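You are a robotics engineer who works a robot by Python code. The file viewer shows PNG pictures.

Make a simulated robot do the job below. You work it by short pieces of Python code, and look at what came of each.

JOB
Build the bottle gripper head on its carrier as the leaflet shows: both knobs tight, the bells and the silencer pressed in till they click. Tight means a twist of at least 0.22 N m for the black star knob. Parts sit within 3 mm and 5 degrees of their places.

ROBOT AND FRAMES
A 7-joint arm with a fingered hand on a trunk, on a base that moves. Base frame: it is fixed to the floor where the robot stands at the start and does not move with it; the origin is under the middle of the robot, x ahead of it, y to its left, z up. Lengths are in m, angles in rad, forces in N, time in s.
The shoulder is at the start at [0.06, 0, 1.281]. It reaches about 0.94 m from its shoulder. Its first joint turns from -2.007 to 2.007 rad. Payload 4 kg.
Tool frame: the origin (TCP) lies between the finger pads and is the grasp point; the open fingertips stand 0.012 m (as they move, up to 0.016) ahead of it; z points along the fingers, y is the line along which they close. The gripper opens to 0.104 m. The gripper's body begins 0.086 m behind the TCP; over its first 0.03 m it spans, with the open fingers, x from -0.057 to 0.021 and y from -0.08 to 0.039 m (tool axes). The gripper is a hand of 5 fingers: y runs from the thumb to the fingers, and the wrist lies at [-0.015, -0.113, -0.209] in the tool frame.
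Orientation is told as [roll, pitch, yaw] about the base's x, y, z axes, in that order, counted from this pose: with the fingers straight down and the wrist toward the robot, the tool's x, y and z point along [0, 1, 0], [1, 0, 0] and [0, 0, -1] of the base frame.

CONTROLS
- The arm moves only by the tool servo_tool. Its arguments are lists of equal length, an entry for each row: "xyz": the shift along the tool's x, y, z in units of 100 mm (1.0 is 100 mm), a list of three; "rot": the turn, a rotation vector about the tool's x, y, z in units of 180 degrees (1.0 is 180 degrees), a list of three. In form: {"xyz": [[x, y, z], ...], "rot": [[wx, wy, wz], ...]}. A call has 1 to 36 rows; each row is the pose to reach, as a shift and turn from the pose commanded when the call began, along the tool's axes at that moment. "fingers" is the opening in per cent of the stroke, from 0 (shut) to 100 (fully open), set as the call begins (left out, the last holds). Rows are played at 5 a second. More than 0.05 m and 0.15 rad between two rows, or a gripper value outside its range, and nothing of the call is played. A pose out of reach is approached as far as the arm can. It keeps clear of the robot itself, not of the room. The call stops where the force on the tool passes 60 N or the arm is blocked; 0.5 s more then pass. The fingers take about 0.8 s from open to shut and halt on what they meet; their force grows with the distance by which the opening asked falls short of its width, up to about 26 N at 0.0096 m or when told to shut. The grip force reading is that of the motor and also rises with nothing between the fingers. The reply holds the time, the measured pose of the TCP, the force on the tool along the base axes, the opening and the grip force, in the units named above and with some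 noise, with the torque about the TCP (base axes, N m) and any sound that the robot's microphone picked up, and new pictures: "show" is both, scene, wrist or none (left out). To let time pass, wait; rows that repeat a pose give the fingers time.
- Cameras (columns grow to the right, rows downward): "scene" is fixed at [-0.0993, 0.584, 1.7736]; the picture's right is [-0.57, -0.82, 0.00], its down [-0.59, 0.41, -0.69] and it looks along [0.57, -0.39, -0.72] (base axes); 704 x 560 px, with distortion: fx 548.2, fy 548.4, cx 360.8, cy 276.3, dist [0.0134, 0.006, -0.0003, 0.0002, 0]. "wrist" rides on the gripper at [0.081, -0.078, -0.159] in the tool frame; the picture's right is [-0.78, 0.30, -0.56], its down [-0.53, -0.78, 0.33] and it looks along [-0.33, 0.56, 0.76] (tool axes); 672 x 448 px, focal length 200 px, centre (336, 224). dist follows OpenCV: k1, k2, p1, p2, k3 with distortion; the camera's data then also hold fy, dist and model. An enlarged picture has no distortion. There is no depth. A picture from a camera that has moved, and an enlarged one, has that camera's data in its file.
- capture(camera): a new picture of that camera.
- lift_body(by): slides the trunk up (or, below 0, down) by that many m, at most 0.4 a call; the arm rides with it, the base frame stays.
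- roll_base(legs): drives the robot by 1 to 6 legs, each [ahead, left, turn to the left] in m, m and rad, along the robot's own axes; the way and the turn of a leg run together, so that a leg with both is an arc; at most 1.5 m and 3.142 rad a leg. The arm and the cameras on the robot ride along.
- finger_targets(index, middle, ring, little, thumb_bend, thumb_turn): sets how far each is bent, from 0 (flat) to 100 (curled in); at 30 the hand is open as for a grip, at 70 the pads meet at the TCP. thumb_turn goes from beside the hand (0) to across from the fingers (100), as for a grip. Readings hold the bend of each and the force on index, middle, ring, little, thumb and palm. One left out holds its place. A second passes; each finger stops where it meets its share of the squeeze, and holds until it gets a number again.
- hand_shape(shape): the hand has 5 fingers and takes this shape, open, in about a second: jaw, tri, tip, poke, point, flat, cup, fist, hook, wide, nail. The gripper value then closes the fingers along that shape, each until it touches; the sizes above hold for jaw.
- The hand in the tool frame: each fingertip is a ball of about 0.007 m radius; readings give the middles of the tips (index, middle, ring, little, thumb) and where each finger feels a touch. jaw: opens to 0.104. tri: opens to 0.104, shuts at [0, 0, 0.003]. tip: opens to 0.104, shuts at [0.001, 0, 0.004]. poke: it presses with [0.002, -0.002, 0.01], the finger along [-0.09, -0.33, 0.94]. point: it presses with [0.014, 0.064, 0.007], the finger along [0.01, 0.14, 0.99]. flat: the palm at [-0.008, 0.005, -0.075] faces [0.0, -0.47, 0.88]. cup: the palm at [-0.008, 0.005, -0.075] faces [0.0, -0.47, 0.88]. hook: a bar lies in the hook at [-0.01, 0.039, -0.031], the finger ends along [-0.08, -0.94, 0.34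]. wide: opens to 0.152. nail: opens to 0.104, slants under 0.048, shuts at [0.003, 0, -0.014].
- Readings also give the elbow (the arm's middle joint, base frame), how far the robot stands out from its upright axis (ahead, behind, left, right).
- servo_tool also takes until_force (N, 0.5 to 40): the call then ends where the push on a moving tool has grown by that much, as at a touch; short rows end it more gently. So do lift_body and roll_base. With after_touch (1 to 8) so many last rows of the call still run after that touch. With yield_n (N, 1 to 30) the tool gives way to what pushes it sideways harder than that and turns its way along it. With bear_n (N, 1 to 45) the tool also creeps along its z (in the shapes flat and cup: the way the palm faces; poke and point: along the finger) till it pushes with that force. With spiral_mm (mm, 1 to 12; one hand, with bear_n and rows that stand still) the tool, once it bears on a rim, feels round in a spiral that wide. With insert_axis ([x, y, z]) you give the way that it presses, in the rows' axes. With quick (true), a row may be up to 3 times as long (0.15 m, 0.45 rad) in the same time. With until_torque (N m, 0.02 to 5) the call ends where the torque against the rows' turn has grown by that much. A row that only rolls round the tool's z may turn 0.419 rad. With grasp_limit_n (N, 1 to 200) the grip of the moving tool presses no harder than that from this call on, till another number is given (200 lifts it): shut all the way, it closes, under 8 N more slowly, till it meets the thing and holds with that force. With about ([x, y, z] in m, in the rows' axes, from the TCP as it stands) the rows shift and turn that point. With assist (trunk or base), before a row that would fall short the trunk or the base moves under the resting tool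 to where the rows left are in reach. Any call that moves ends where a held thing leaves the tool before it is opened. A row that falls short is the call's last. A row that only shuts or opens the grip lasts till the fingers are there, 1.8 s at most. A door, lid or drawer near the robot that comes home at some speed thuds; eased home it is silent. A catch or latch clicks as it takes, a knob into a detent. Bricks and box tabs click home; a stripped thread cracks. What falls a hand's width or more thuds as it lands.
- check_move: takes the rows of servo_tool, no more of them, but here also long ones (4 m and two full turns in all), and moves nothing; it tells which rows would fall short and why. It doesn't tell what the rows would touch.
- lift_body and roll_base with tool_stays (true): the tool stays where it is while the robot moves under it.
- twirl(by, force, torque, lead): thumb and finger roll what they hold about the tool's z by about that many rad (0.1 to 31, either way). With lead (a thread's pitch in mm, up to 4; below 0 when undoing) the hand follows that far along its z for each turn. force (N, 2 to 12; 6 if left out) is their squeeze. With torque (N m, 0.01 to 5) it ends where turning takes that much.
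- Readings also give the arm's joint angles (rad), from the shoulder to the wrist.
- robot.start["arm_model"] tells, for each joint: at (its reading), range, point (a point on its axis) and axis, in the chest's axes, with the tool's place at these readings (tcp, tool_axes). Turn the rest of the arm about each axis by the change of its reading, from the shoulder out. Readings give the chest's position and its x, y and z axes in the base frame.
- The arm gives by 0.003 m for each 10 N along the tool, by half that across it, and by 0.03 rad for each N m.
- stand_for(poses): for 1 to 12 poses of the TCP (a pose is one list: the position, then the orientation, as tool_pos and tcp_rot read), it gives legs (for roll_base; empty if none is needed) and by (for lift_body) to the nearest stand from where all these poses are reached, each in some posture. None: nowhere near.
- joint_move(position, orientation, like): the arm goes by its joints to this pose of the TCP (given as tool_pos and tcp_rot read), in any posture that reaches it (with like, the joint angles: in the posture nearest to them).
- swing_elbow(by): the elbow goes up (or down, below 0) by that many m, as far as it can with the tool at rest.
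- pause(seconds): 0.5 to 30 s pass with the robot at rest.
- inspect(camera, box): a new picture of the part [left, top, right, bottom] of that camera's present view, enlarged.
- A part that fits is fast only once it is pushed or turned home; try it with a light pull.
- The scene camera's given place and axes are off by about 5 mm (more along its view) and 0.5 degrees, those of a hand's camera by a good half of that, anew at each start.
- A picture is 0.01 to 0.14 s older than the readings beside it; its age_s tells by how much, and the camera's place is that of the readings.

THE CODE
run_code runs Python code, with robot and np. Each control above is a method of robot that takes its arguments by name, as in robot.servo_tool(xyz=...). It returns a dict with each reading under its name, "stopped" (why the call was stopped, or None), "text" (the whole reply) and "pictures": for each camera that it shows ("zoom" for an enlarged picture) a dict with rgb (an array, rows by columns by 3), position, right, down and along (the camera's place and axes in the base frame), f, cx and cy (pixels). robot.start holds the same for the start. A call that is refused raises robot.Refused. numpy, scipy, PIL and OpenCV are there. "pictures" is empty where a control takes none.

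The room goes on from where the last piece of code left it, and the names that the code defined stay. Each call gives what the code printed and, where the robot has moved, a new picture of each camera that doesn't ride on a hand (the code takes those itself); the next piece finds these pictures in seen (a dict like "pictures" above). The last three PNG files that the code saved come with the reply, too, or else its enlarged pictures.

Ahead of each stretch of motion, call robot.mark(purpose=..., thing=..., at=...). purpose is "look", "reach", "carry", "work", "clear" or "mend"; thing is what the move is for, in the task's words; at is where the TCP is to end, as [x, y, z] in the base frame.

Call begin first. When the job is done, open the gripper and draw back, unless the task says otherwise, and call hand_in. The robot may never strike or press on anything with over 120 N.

Request:
begin()

```text
The code runs in /workdir/runs/start0.
t: 0.0
tool_pos: [0.3234, -0.3225, 1.198]
tcp_rot: [0.001, 0.0, 0.0]
force: [1.0, -0.7, 1.1]
wrist_torque: [0.0, -0.02, -0.01]
gripper_width: 0.1035
finger_force: 0.0
shape: jaw
bend: [30.0, 30.0, 30.0, 30.0, 30.0, 97.0]
finger forces: [0.0, 0.1, 0.1, 0.1, 0.1, 0.1]
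fingertips: [[0.0062, 0.0576, 0.0047], [-0.011, 0.0583, 0.0041], [-0.0281, 0.0598, -0.0001], [-0.0431, 0.0568, -0.019], [0.0, -0.0586, 0.0022]]
joint angles: [1.47, 0.276, 0.36, 1.963, 0.733, 0.764, -1.637]
elbow: [0.0705, -0.0948, 1.6192]
trunk travel left (down, up): [-0.861, 0.129]
robot x, y, heading: [-0.0005, 0.003, -0.001]
stands out: [0.399, 0.276, 0.276, 0.386]
chest position: [0.0006, -0.0002, 1.2822]
chest axes: [[1.0, 0.0, -0.0004], [0.0, 1.0, 0.0004], [0.0004, -0.0004, 1.0]]
at 0 s; pictures: scene
```

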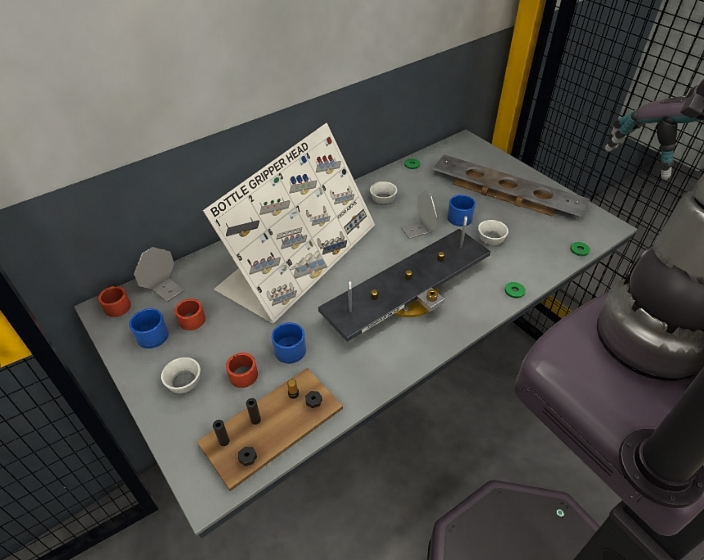

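```python
import numpy as np, cv2
from PIL import Image
print(robot.start.keys())
print(robot.start['arm_model'])
r=robot.inspect(camera='scene',box=[195,115,385,330])
z=r['pictures']['zoom']; print({k:(v if k!='rgb' else v.shape) for k,v in z.items()})
Image.fromarray(z['rgb']).save('leaflet.png')
print(r['text'])
```

```text
dict_keys(['stopped', 'text', 't', 'tool_pos', 'tcp_rot', 'force', 'wrist_torque', 'gripper_width', 'finger_force', 'shape', 'bend', 'finger forces', 'fingertips', 'joint angles', 'elbow', 'trunk travel left (down, up)', 'robot x, y, heading', 'stands out', 'chest position', 'chest axes', 'pictures', 'arm_model'])
{'at': [1.46922, 0.27594, 0.36024, 1.96437, 0.73286, 0.76428, -1.63747], 'range': [[-1.95477, 1.95477], [-0.31416, 2.70526], [-2.56563, 2.56563], [0.03491, 2.6529], [-2.86234, 2.86234], [-2.00713, 2.00713], [-3.00197, 3.00197]], 'point': [[0.0595, 0.0005, -0.0999], [0.0594, 0.0005, 0.0001], [0.0623, -0.0279, 0.1012], [0.069, -0.0942, 0.3369], [0.1135, -0.1716, 0.2693], [0.2082, -0.3359, 0.1256], [0.2504, -0.336, 0.0697]], 'axis': [[0.0004, -0.0004, -1.0], [0.9948, 0.1014, 0.0004], [0.0272, -0.2706, 0.9623], [0.8966, 0.4324, 0.0962], [0.3979, -0.6906, -0.6039], [0.7966, -0.0665, 0.6008], [0.6022, -0.0002, -0.7984]], 'slides': [False, False, False, False, False, False, False], 'tcp': [0.3218, -0.321, -0.0836], 'tool_axes': [[-0.0001, 1.0, -0.0003], [1.0, 0.0001, 0.0004], [0.0004, -0.0003, -1.0]]}
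{'position': array([-0.0993,  0.584 ,  1.7736]), 'right': array([-0.5677, -0.8232,  0.    ]), 'down': array([-0.5926,  0.4087, -0.6941]), 'along': array([ 0.5714, -0.3941, -0.7199]), 'f': 1437.9, 'cx': 537.3, 'cy': 422.2, 'age_s': 0.07, 'rgb': (563, 704, 3)}
2.62 times; it has an f, cx and cy of its own
at 0 s; pictures: leaflet.png
```

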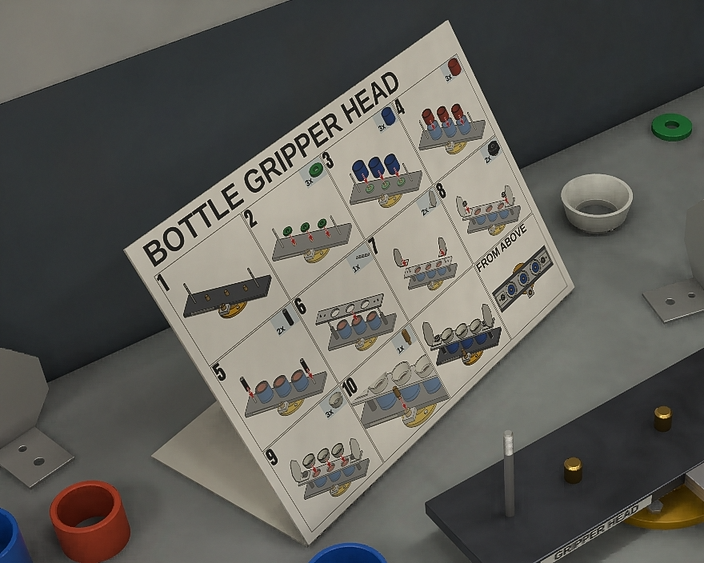

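```python
def zoom(box,name=None,cam='scene',up=1):
    r=robot.inspect(camera=cam,box=[float(b) for b in box]) if False else robot.inspect(camera=cam,box=[int(b) for b in box])
    z=r['pictures']['zoom']
    if name:
        im=Image.fromarray(z['rgb'])
        if up!=1: im=im.resize((int(im.width*up),int(im.height*up)),Image.LANCZOS)
        im.save(name)
    return z
za=zoom([205,165,305,245],'a.png',up=1.6)
zb=zoom([275,125,375,215],'b.png',up=1.6)
zc=zoom([240,225,340,315],'c.png',up=1.6)
```

```text
at 0 s; pictures: a.png, b.png, c.png
```

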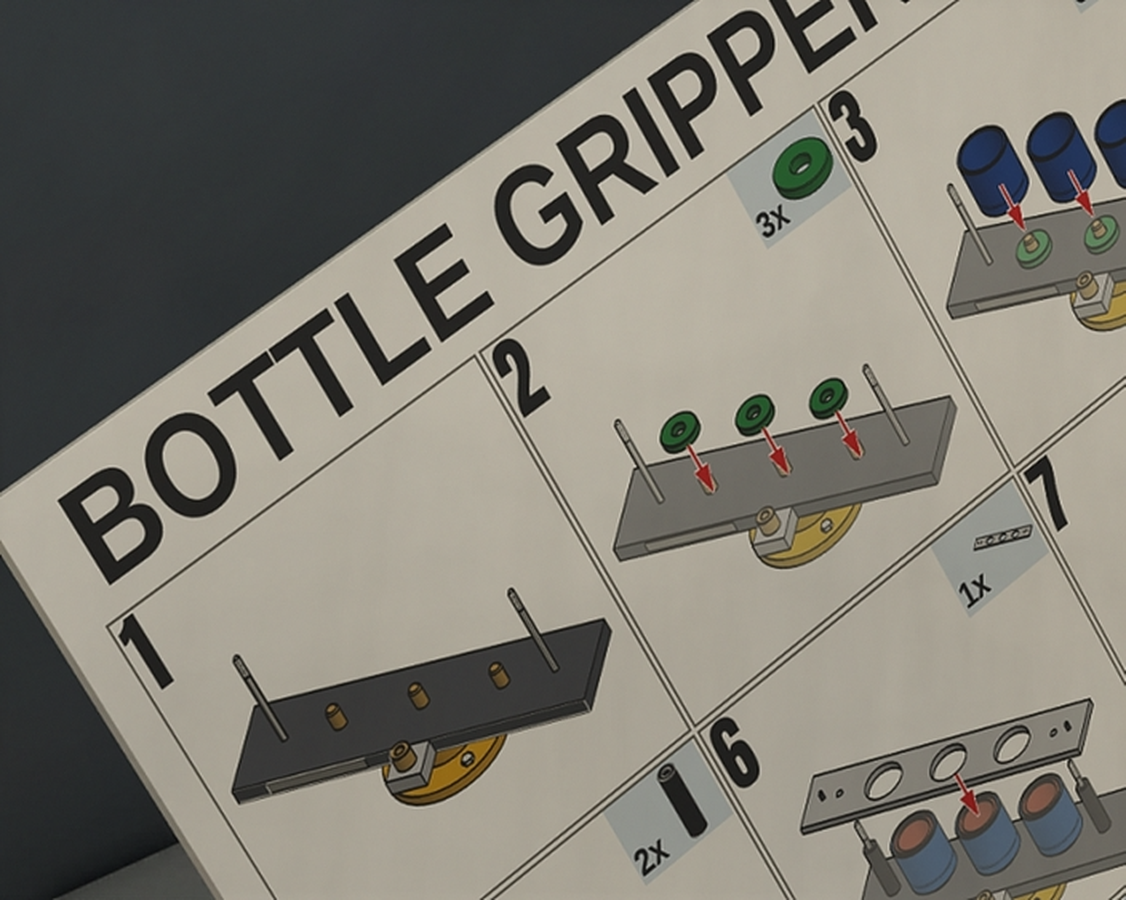

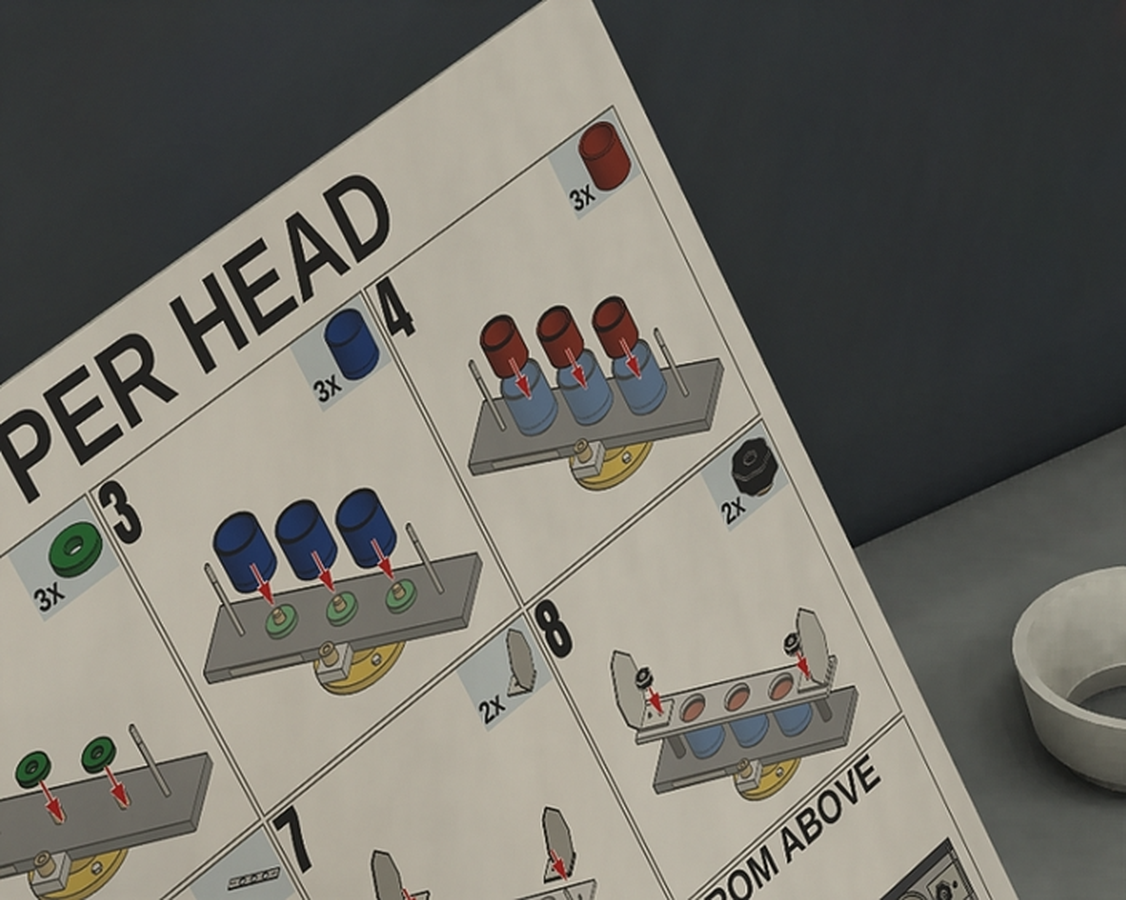

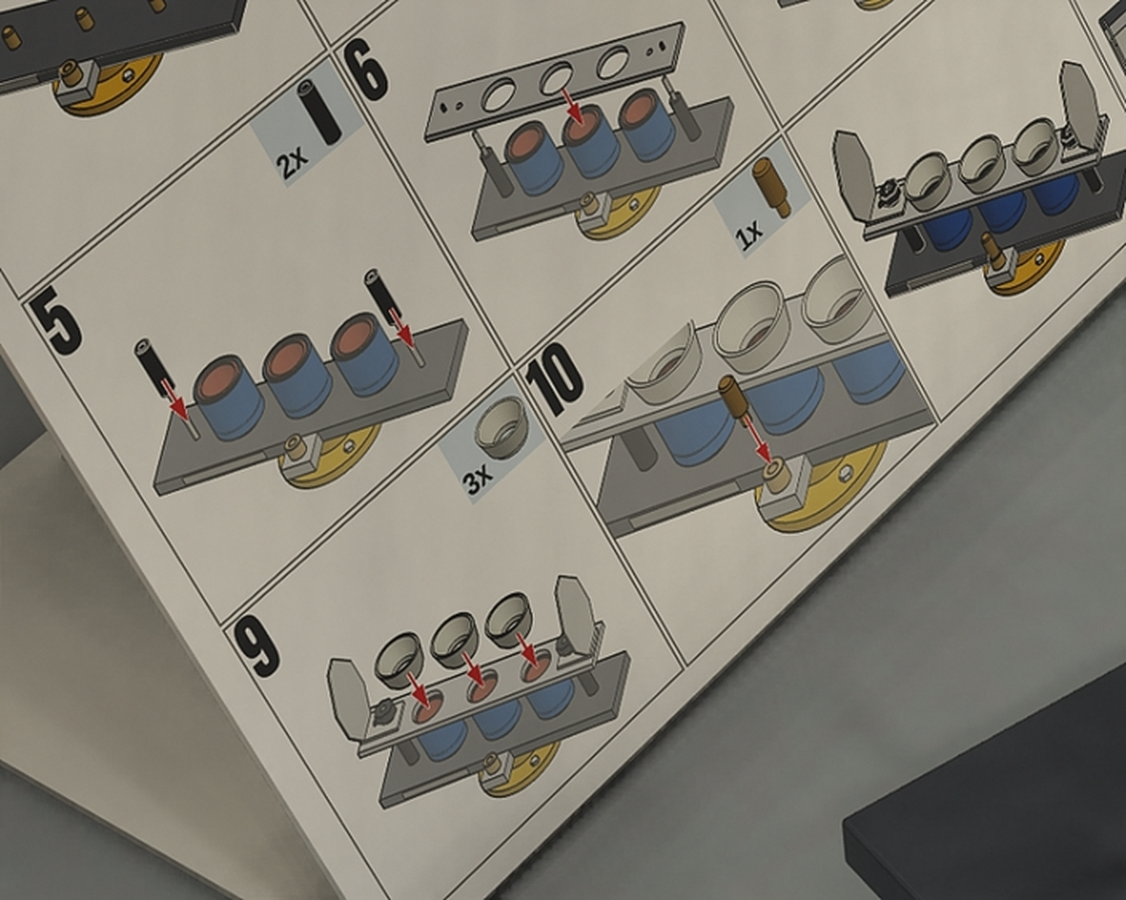

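```python
za=zoom([295,180,365,235],'a.png',up=1.6)
zb=zoom([310,200,380,260],'b.png',up=1.6)
zc=zoom([270,210,340,265],'c.png',up=1.6)
```

```text
at 0 s; pictures: a.png, b.png, c.png
```

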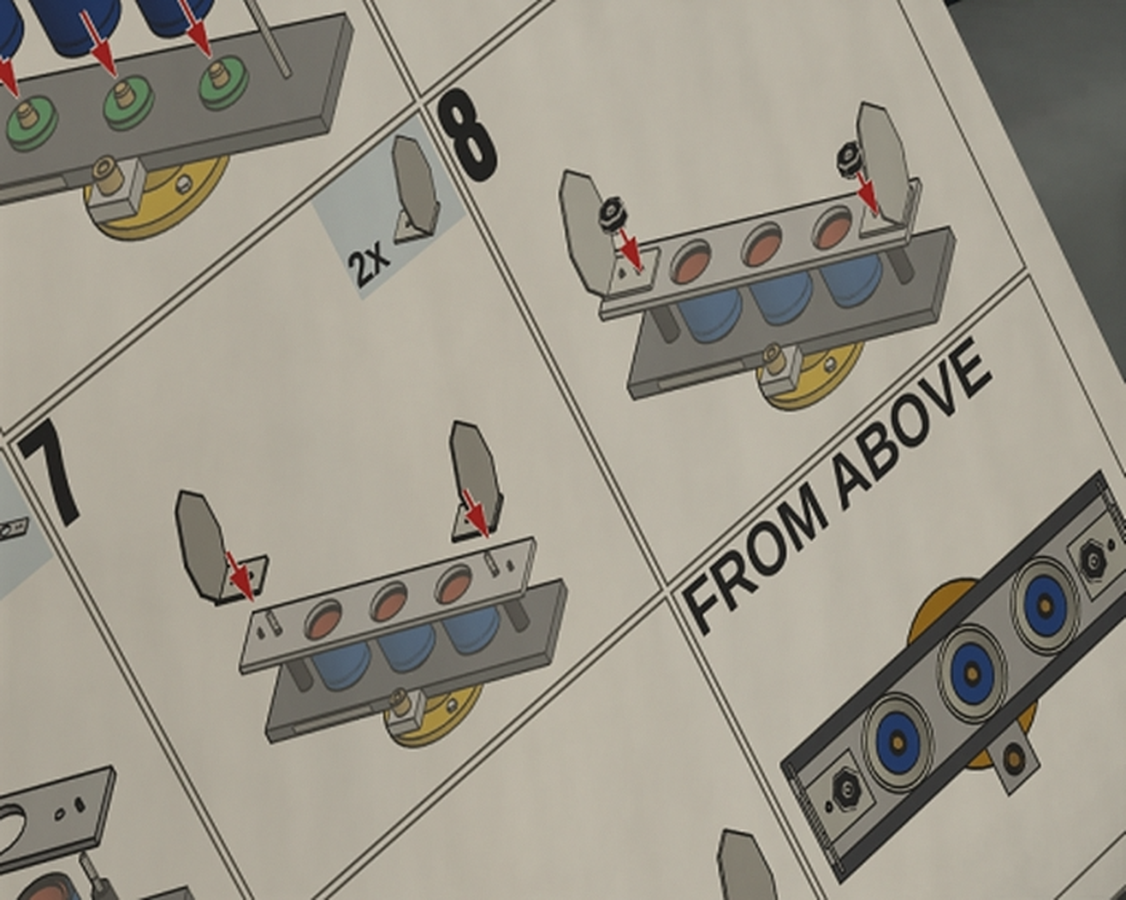

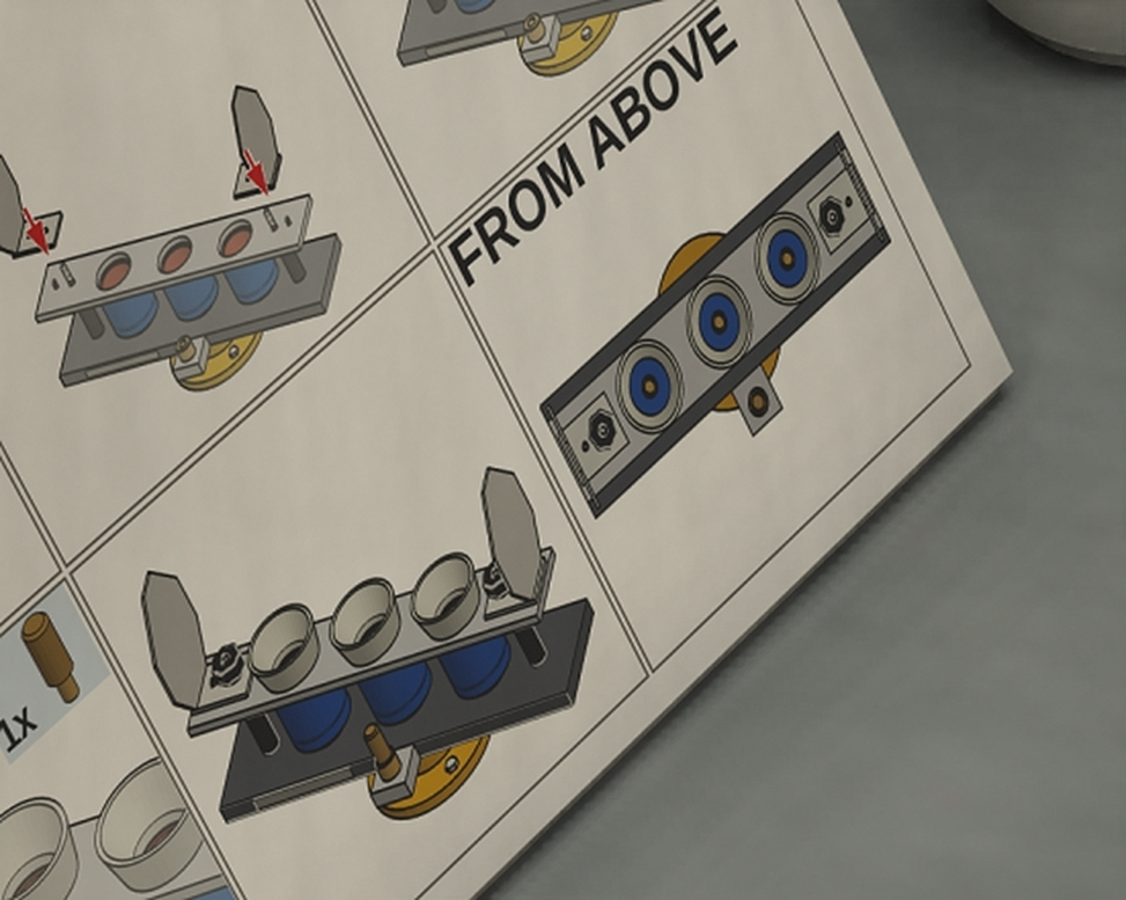

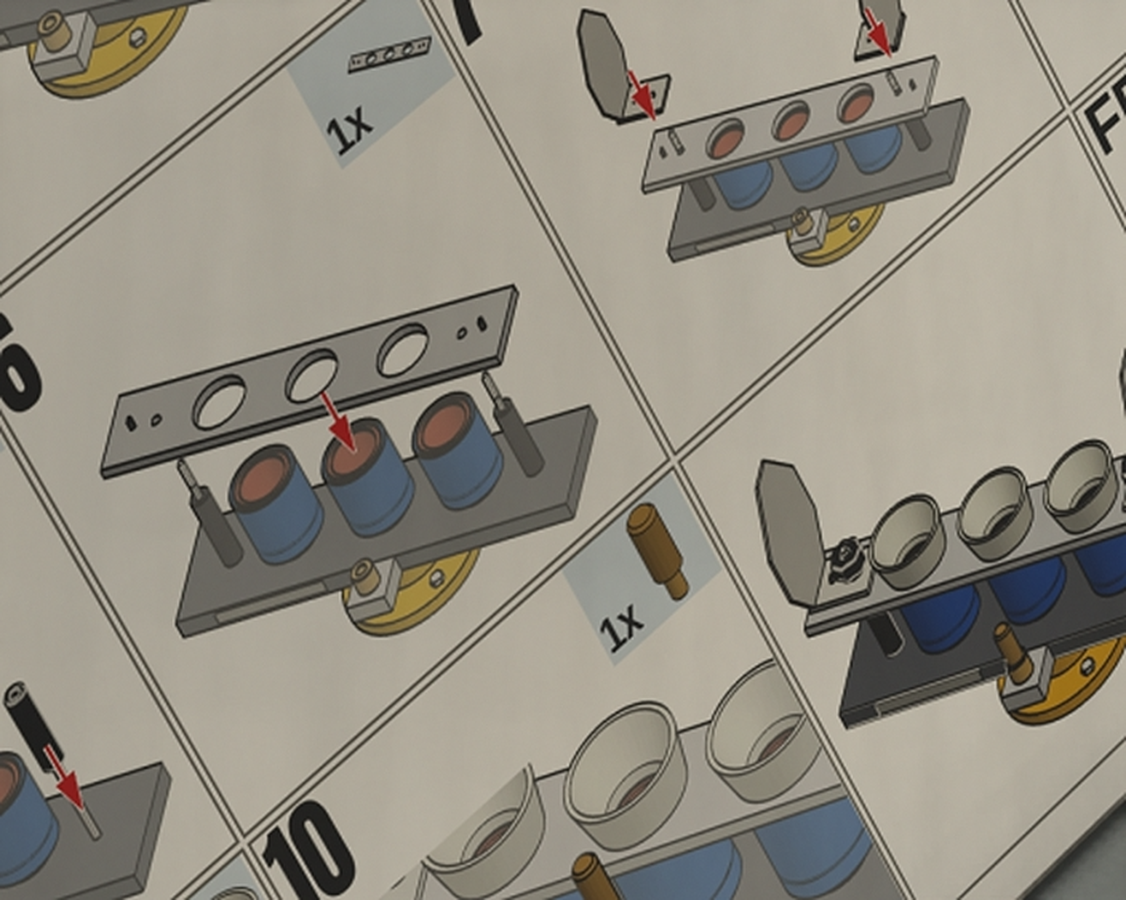

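```python
za=zoom([310,205,500,345],'a.png',up=1.6)
zb=zoom([185,355,355,495],'b.png',up=1.6)
zc=zoom([90,235,260,400],'c.png',up=1.6)
```

```text
at 0 s; pictures: a.png, b.png, c.png
```

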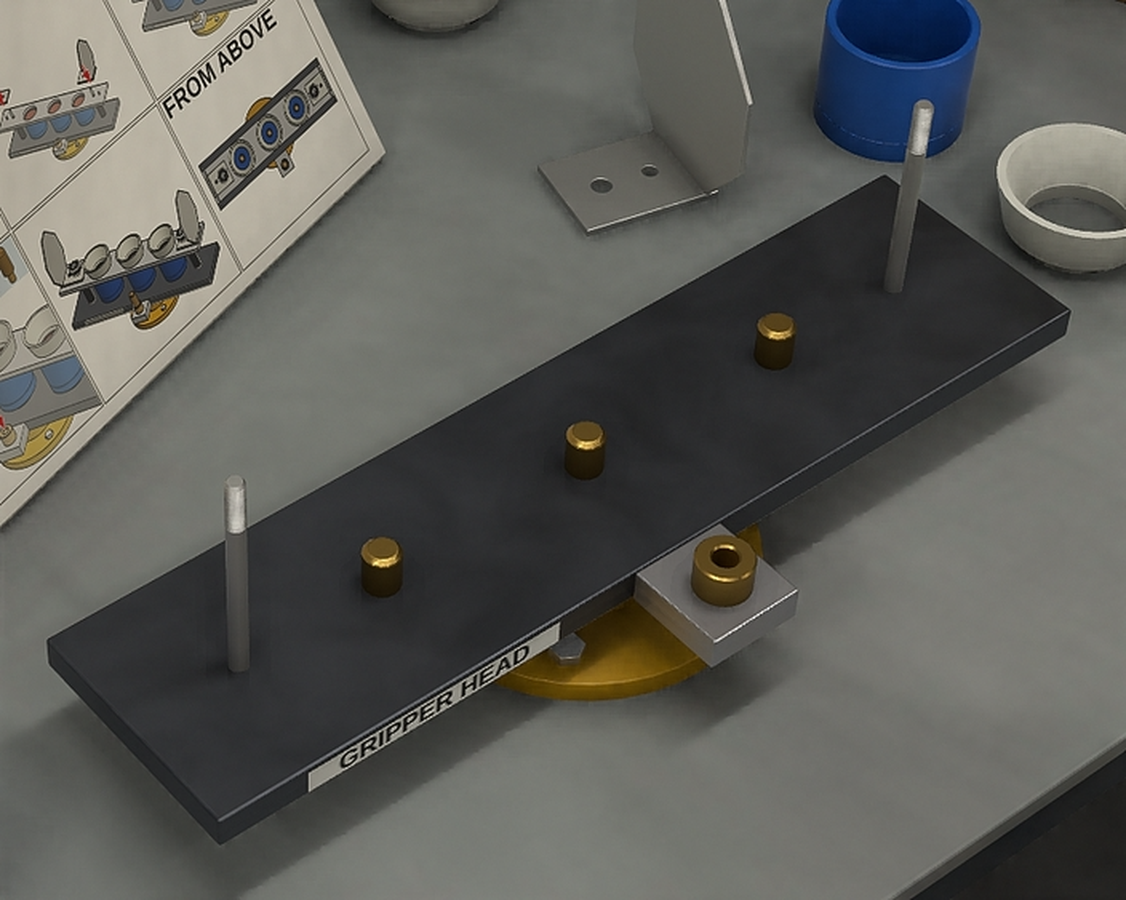

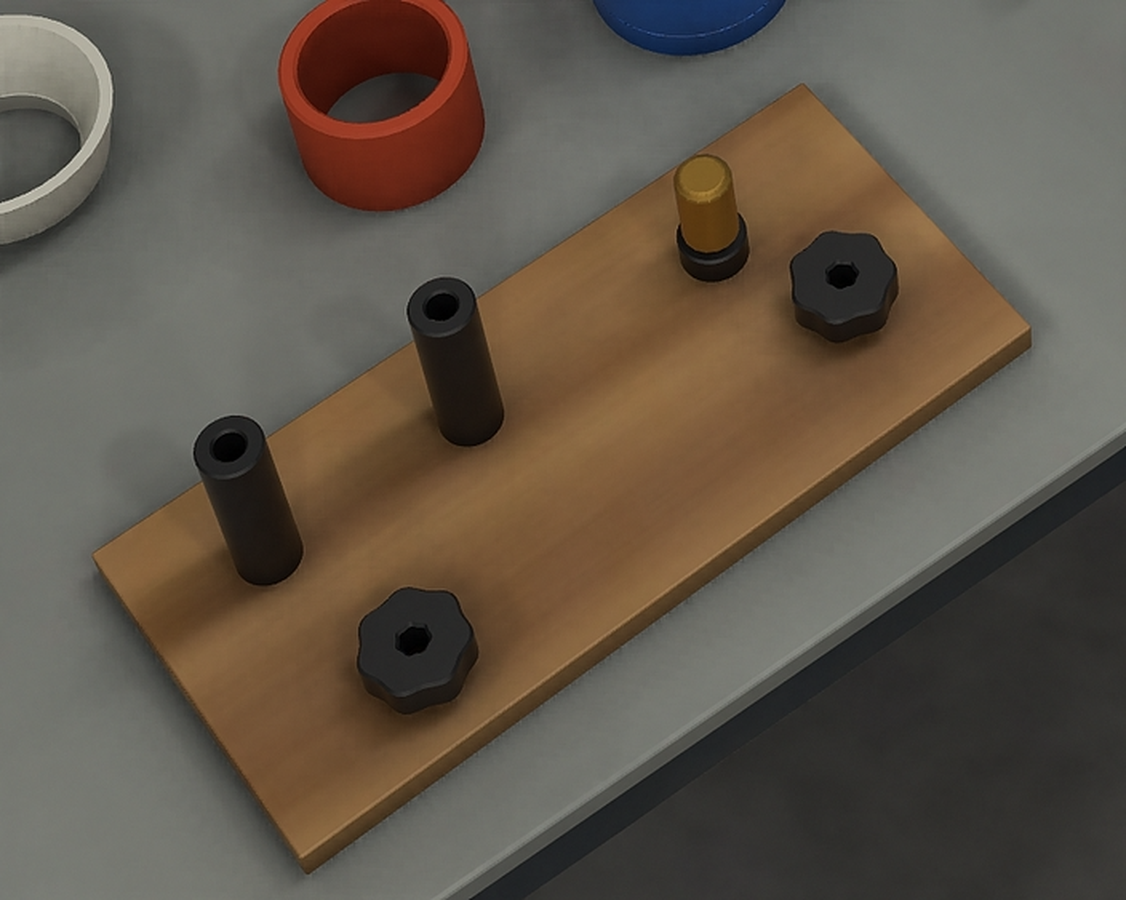

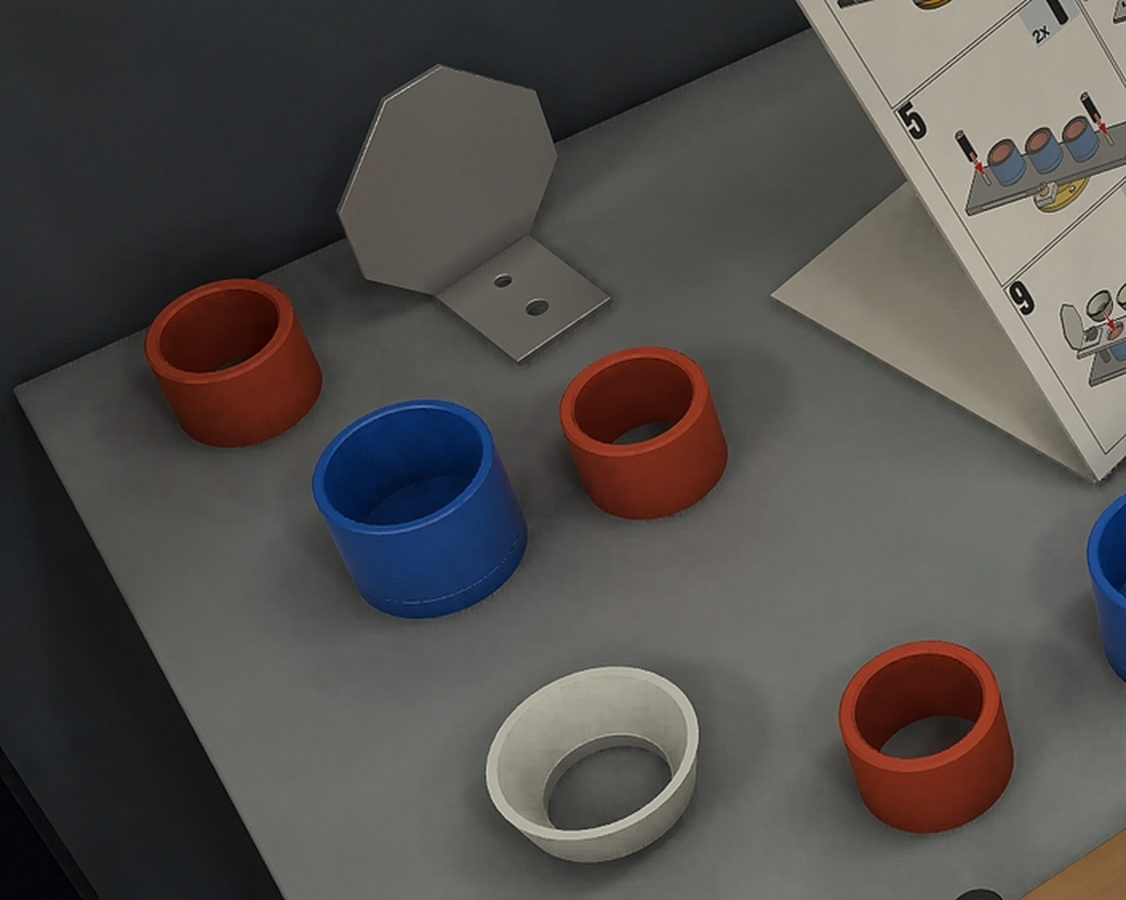

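```python
za=zoom([425,140,600,230],'a.png',up=1.6)
zb=zoom([360,150,520,255],'b.png',up=1.6)
zc=zoom([480,210,620,310],'c.png',up=1.6)
```

```text
at 0 s; pictures: a.png, b.png, c.png
```

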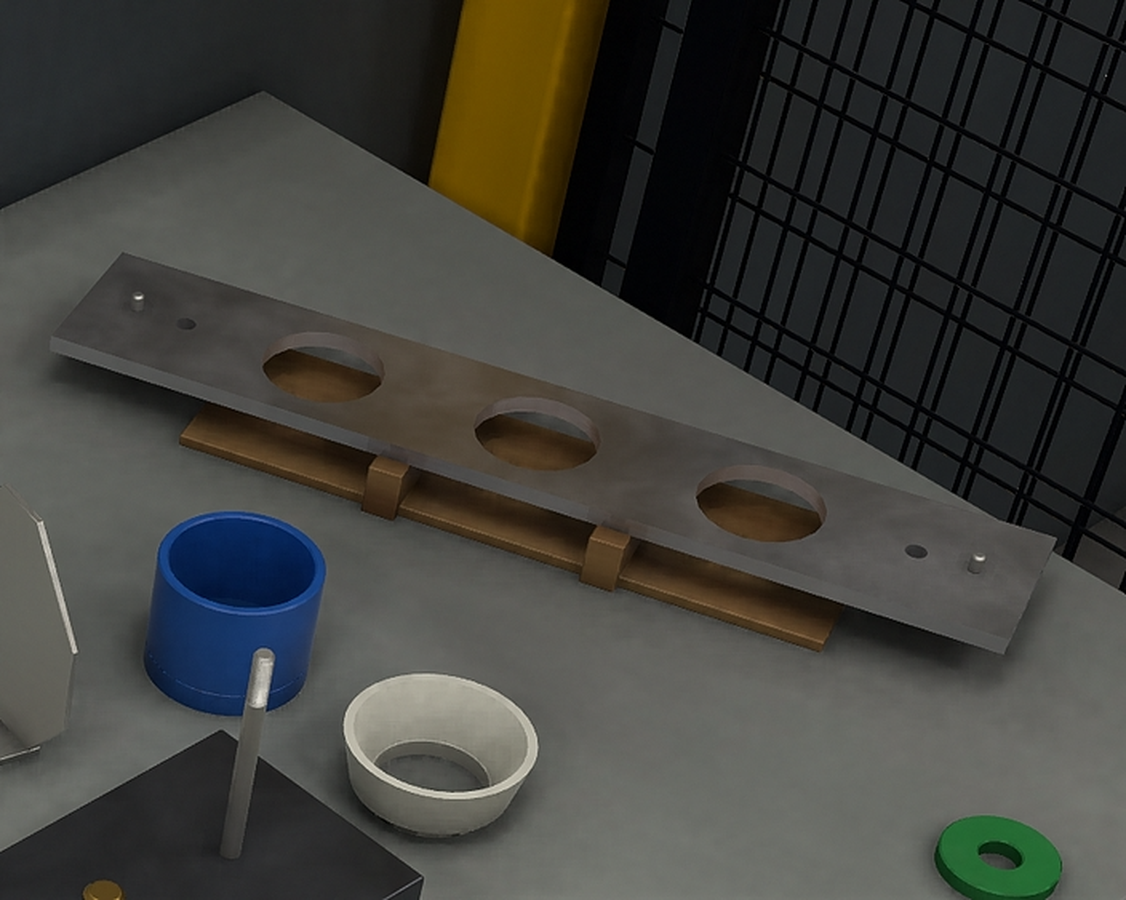

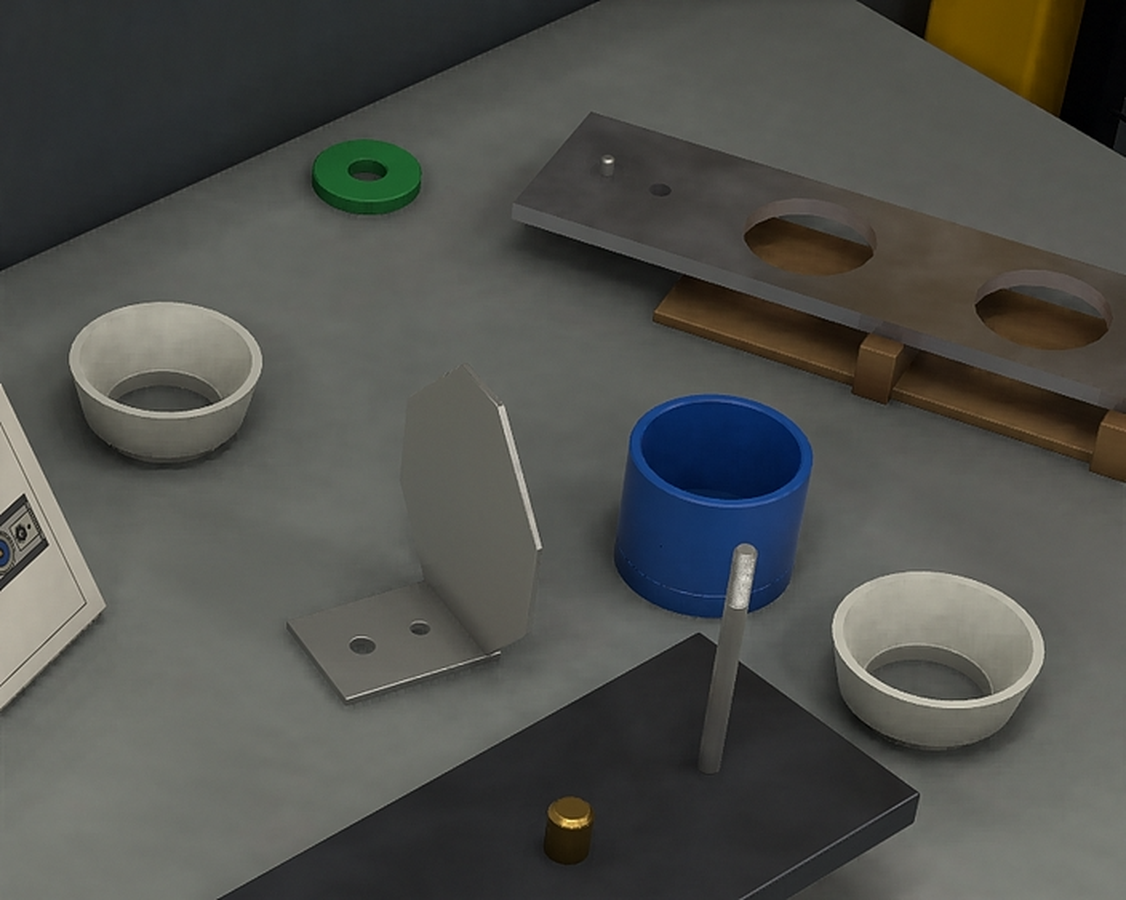

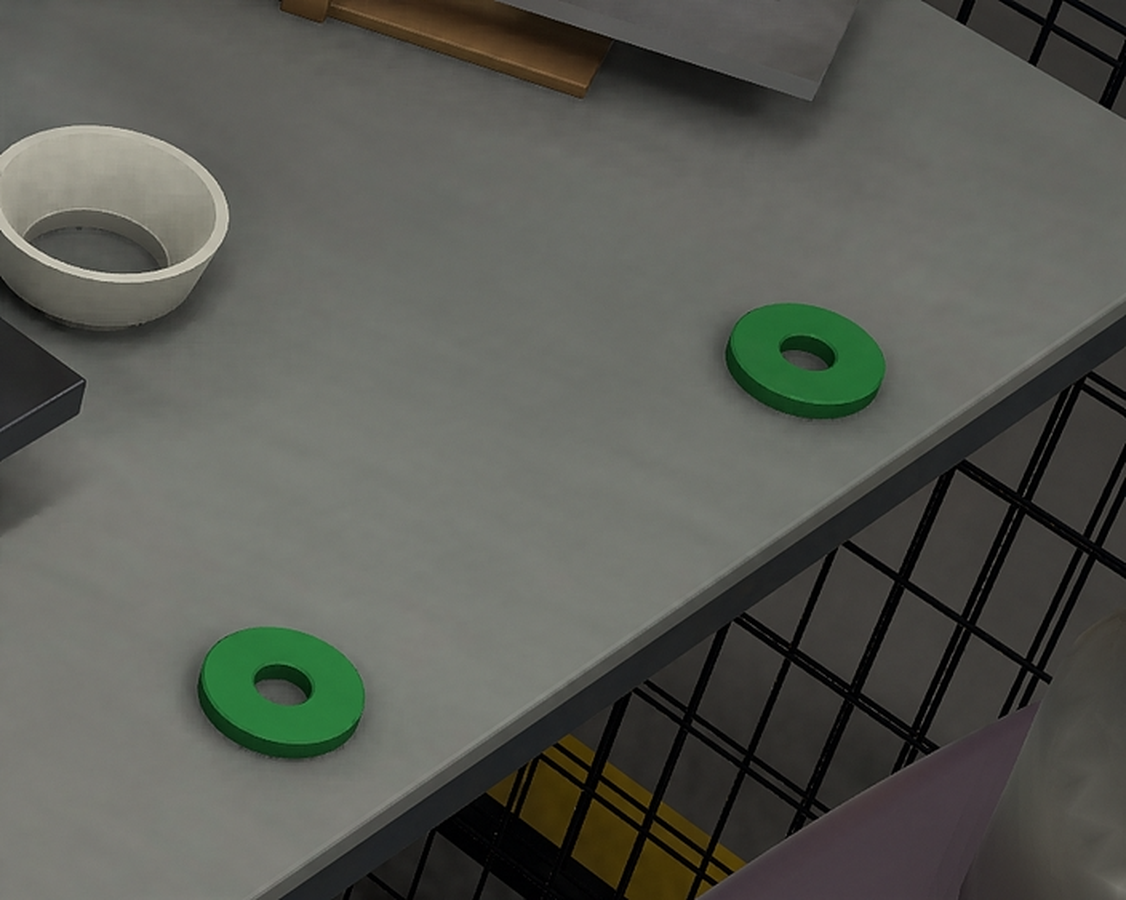

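```python
r=robot.capture(camera='wrist')
w0=r['pictures']['wrist']; print({k:(v if k!='rgb' else v.shape) for k,v in w0.items()})
Image.fromarray(w0['rgb']).resize((1344,896),Image.LANCZOS).save('a.png')
s0=robot.start['pictures']['scene']; print({k:(v if k!='rgb' else v.shape) for k,v in s0.items()})
Image.fromarray(s0['rgb']).resize((1408,1120),Image.LANCZOS).save('b.png')
print([m for m in dir(robot) if not m.startswith('_')])
```

```text
{'position': array([ 0.2452, -0.2405,  1.3571]), 'right': array([ 0.2975, -0.7762,  0.556 ]), 'down': array([-0.7768, -0.5352, -0.3317]), 'along': array([ 0.555 , -0.3332, -0.7621]), 'f': 200.3, 'cx': 336.0, 'cy': 224.0, 'age_s': 0.047, 'rgb': (448, 672, 3)}
{'position': array([-0.0993,  0.584 ,  1.7736]), 'right': array([-0.5677, -0.8232,  0.    ]), 'down': array([-0.5926,  0.4087, -0.6941]), 'along': array([ 0.5714, -0.3941, -0.7199]), 'f': 548.2, 'cx': 360.8, 'cy': 276.3, 'fy': 548.4, 'dist': array([ 0.0134,  0.006 , -0.0003,  0.0002,  0.    ]), 'model': 'radial', 'age_s': 0.07, 'rgb': (560, 704, 3)}
['Refused', 'start']
at 0 s; pictures: a.png, b.png
```

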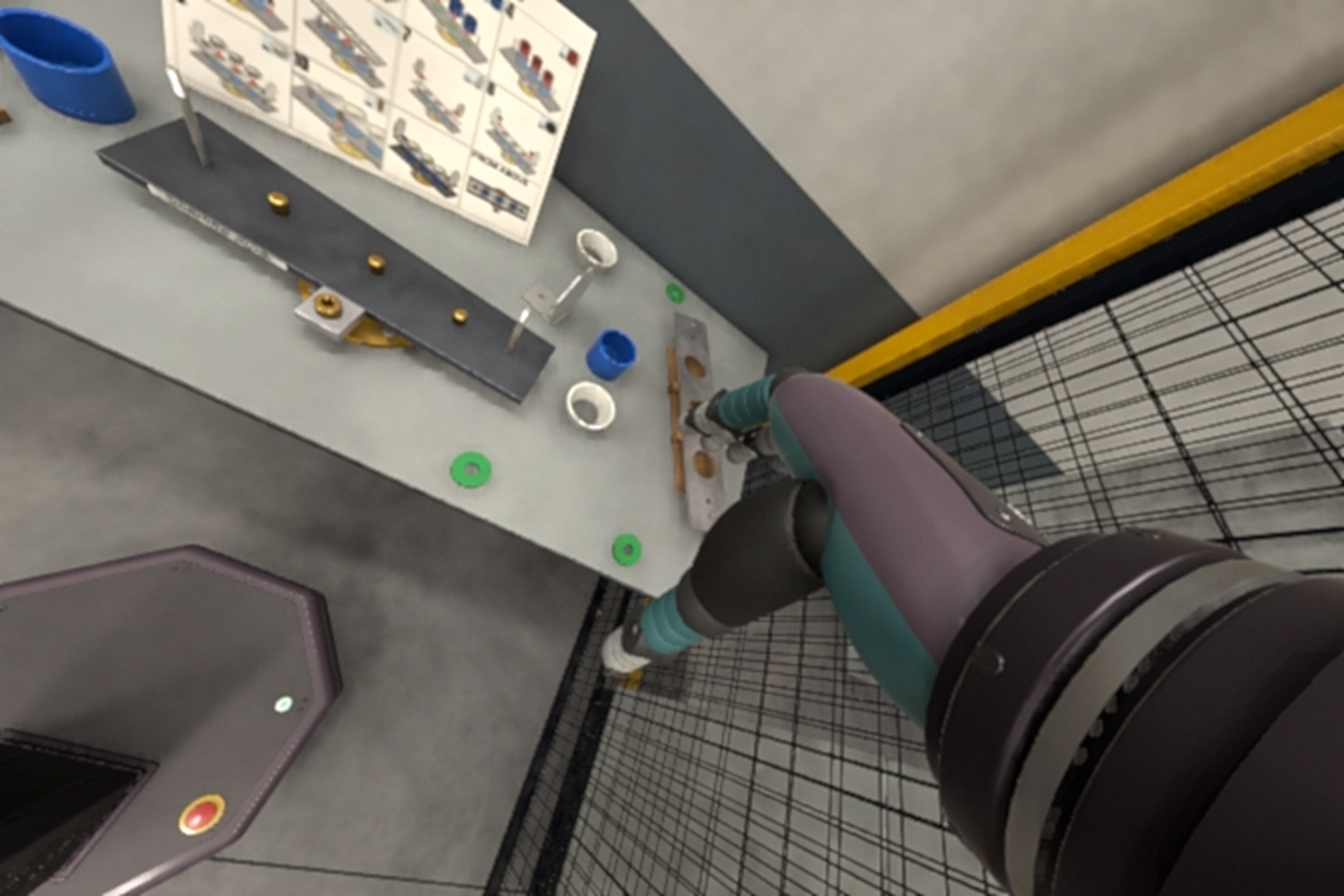

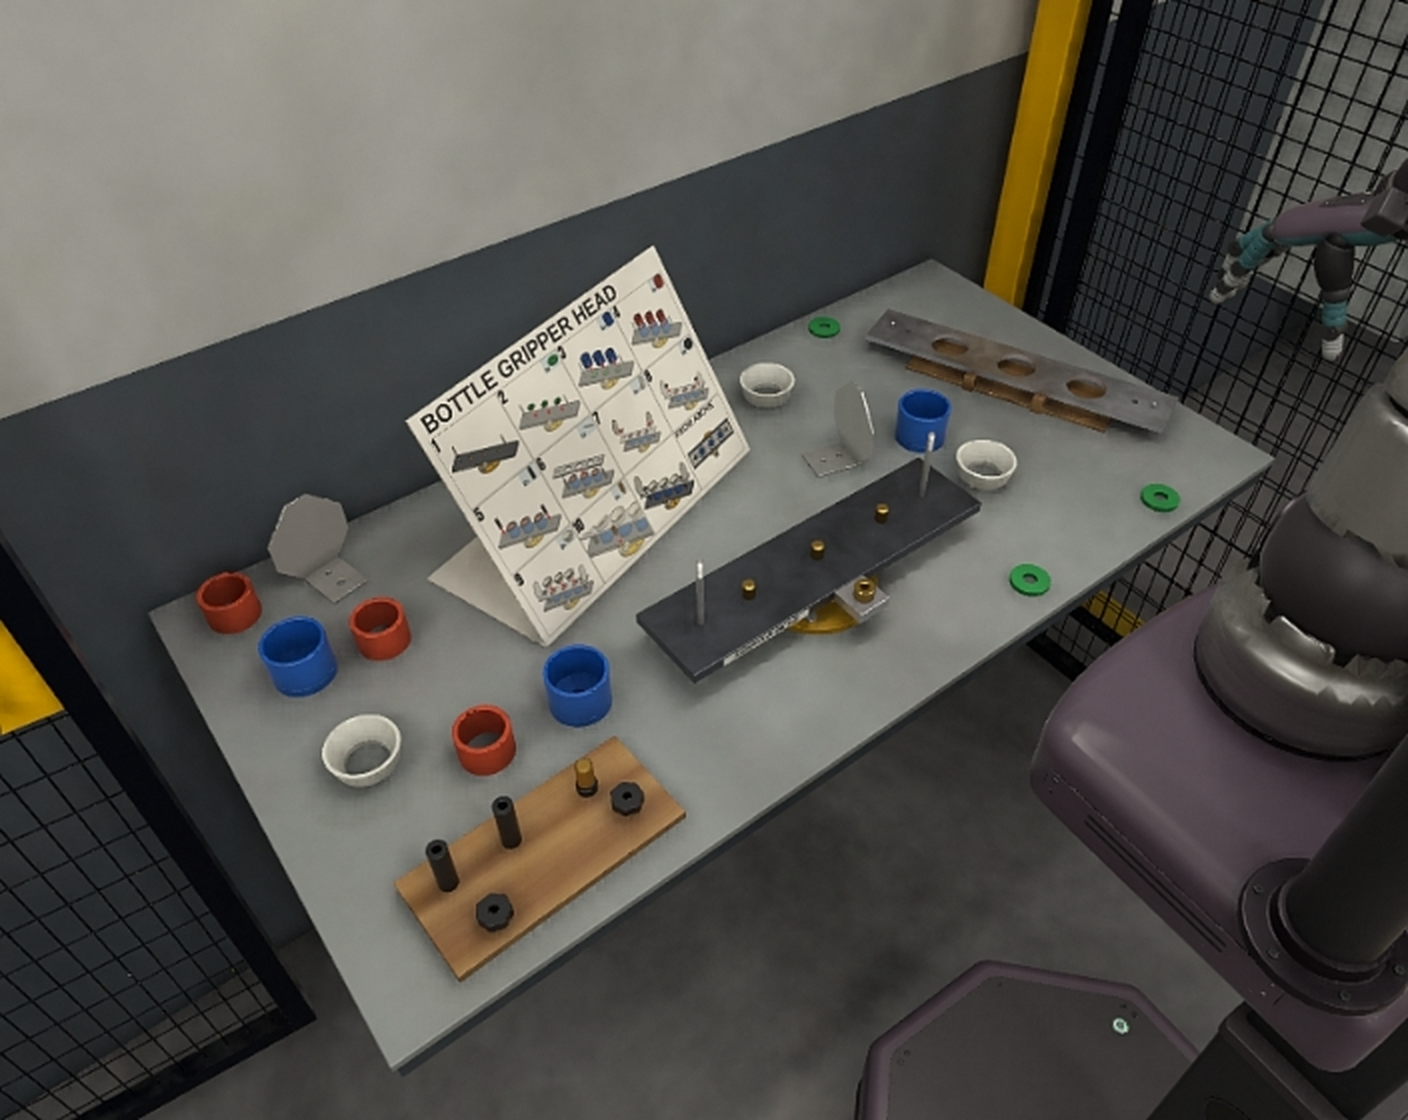

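```python
lib = r'''
import numpy as np, cv2
from PIL import Image, ImageDraw
from scipy.spatial.transform import Rotation as Rot
from scipy.optimize import least_squares
def camR(p):
    M=np.array([p['right'],p['down'],p['along']],float).T
    U,_,Vt=np.linalg.svd(M); return U@Vt
def ray(p,u,v):
    if 'dist' in p and p['dist'] is not None:
        K=np.array([[p['f'],0,p['cx']],[0,p.get('fy',p['f']),p['cy']],[0,0,1]])
        x,y=cv2.undistortPoints(np.array([[[u,v]]],float),K,np.array(p['dist'],float))[0,0]
    else:
        x,y=(u-p['cx'])/p['f'],(v-p['cy'])/p['f']
    d=camR(p)@np.array([x,y,1.]); return np.array(p['position'],float),d/np.linalg.norm(d)
def proj(p,P):
    P=np.atleast_2d(np.array(P,float))
    q=(P-np.array(p['position']))@camR(p)
    x,y=q[:,0]/q[:,2],q[:,1]/q[:,2]
    if 'dist' in p and p['dist'] is not None:
        k1,k2,p1,p2,k3=p['dist']; r2=x*x+y*y; s=1+k1*r2+k2*r2**2+k3*r2**3
        x,y=x*s+2*p1*x*y+p2*(r2+2*x*x), y*s+p1*(r2+2*y*y)+2*p2*x*y
    return np.c_[p['cx']+p['f']*x,p['cy']+p.get('fy',p['f'])*y]
def onz(p,u,v,z):
    o,d=ray(p,u,v); return o+d*(z-o[2])/d[2]
def tri(rays):
    A=np.zeros((3,3));b=np.zeros(3)
    for o,d in rays:
        M=np.eye(3)-np.outer(d,d);A+=M;b+=M@o
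    P=np.linalg.solve(A,b)
    return P,[float(np.linalg.norm(np.cross(P-o,d))) for o,d in rays]
R0=np.array([[0,1,0],[1,0,0],[0,0,-1.]]).T
def rpy2R(rpy):
    return Rot.from_euler('xyz',rpy).as_matrix()@R0
def R2rpy(R):
    return Rot.from_matrix(R@R0.T).as_euler('xyz')
'''
open('lib.py','w').write(lib); exec(lib)
np.set_printoptions(precision=4,suppress=True,linewidth=160)
def zoom(box,name=None,cam='scene',up=1):
    r=robot.inspect(camera=cam,box=[int(round(b)) for b in box])
    z=r['pictures']['zoom']
    if name:
        im=Image.fromarray(z['rgb'])
        if up!=1: im=im.resize((int(im.width*up),int(im.height*up)),Image.LANCZOS)
        im.save(name)
    return z
for (us,vs,uw,vw) in [(1029,578,471,469),(1160,496,627,549),(824,326,676,293),(749,585,277,198),(818,545,376,262),(882,508,461,315),(700,563,172,72),(932,435,527,311),(695,676,98,153),(979,507,521,402),(933,260,767,354)]:
    P,e=tri([ray(s0,us/2-.25,vs/2-.25),ray(w0,uw/2-.25,vw/2-.25)]); print(P,np.round(e,4))
wa=zoom([30,20,180,140],'a.png','wrist',1.6)
wb=zoom([140,100,290,210],'b.png','wrist',1.6)
wc=zoom([210,170,380,300],'c.png','wrist',1.6)
for z in (wa,wb,wc): print({k:(v if k!='rgb' else v.shape) for k,v in z.items()})
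```

```text
[ 0.4313 -0.2259  0.805 ] [0.0045 0.0045]
[ 0.4407 -0.4738  0.8002] [0.0045 0.0045]
[ 0.9866 -0.3539  0.8065] [0.0067 0.0067]
[0.5651 0.0931 0.8738] [0.0061 0.0061]
[ 0.5701 -0.009   0.8727] [0.0051 0.0051]
[ 0.5762 -0.1106  0.8718] [0.0051 0.0051]
[0.5613 0.1593 0.952 ] [0.0056 0.0056]
[ 0.5784 -0.1778  0.9518] [0.0054 0.0054]
[0.5063 0.2052 0.8544] [0.0063 0.0063]
[ 0.5299 -0.2289  0.8462] [0.0059 0.0059]
[ 1.0324 -0.6199  0.8089] [0.0086 0.0086]
{'position': array([ 0.2452, -0.2405,  1.3571]), 'right': array([ 0.2975, -0.7762,  0.556 ]), 'down': array([-0.7768, -0.5352, -0.3317]), 'along': array([ 0.555 , -0.3332, -0.7621]), 'f': 747.6, 'cx': 1198.4, 'cy': 761.6, 'age_s': 0.047, 'rgb': (448, 672, 3)}
{'position': array([ 0.2452, -0.2405,  1.3571]), 'right': array([ 0.2975, -0.7762,  0.556 ]), 'down': array([-0.7768, -0.5352, -0.3317]), 'along': array([ 0.555 , -0.3332, -0.7621]), 'f': 815.6, 'cx': 828.8, 'cy': 505.0, 'age_s': 0.047, 'rgb': (448, 672, 3)}
{'position': array([ 0.2452, -0.2405,  1.3571]), 'right': array([ 0.2975, -0.7762,  0.556 ]), 'down': array([-0.7768, -0.5352, -0.3317]), 'along': array([ 0.555 , -0.3332, -0.7621]), 'f': 690.1, 'cx': 477.3, 'cy': 186.1, 'age_s': 0.047, 'rgb': (448, 672, 3)}
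at 0 s; pictures: a.png, b.png, c.png
```

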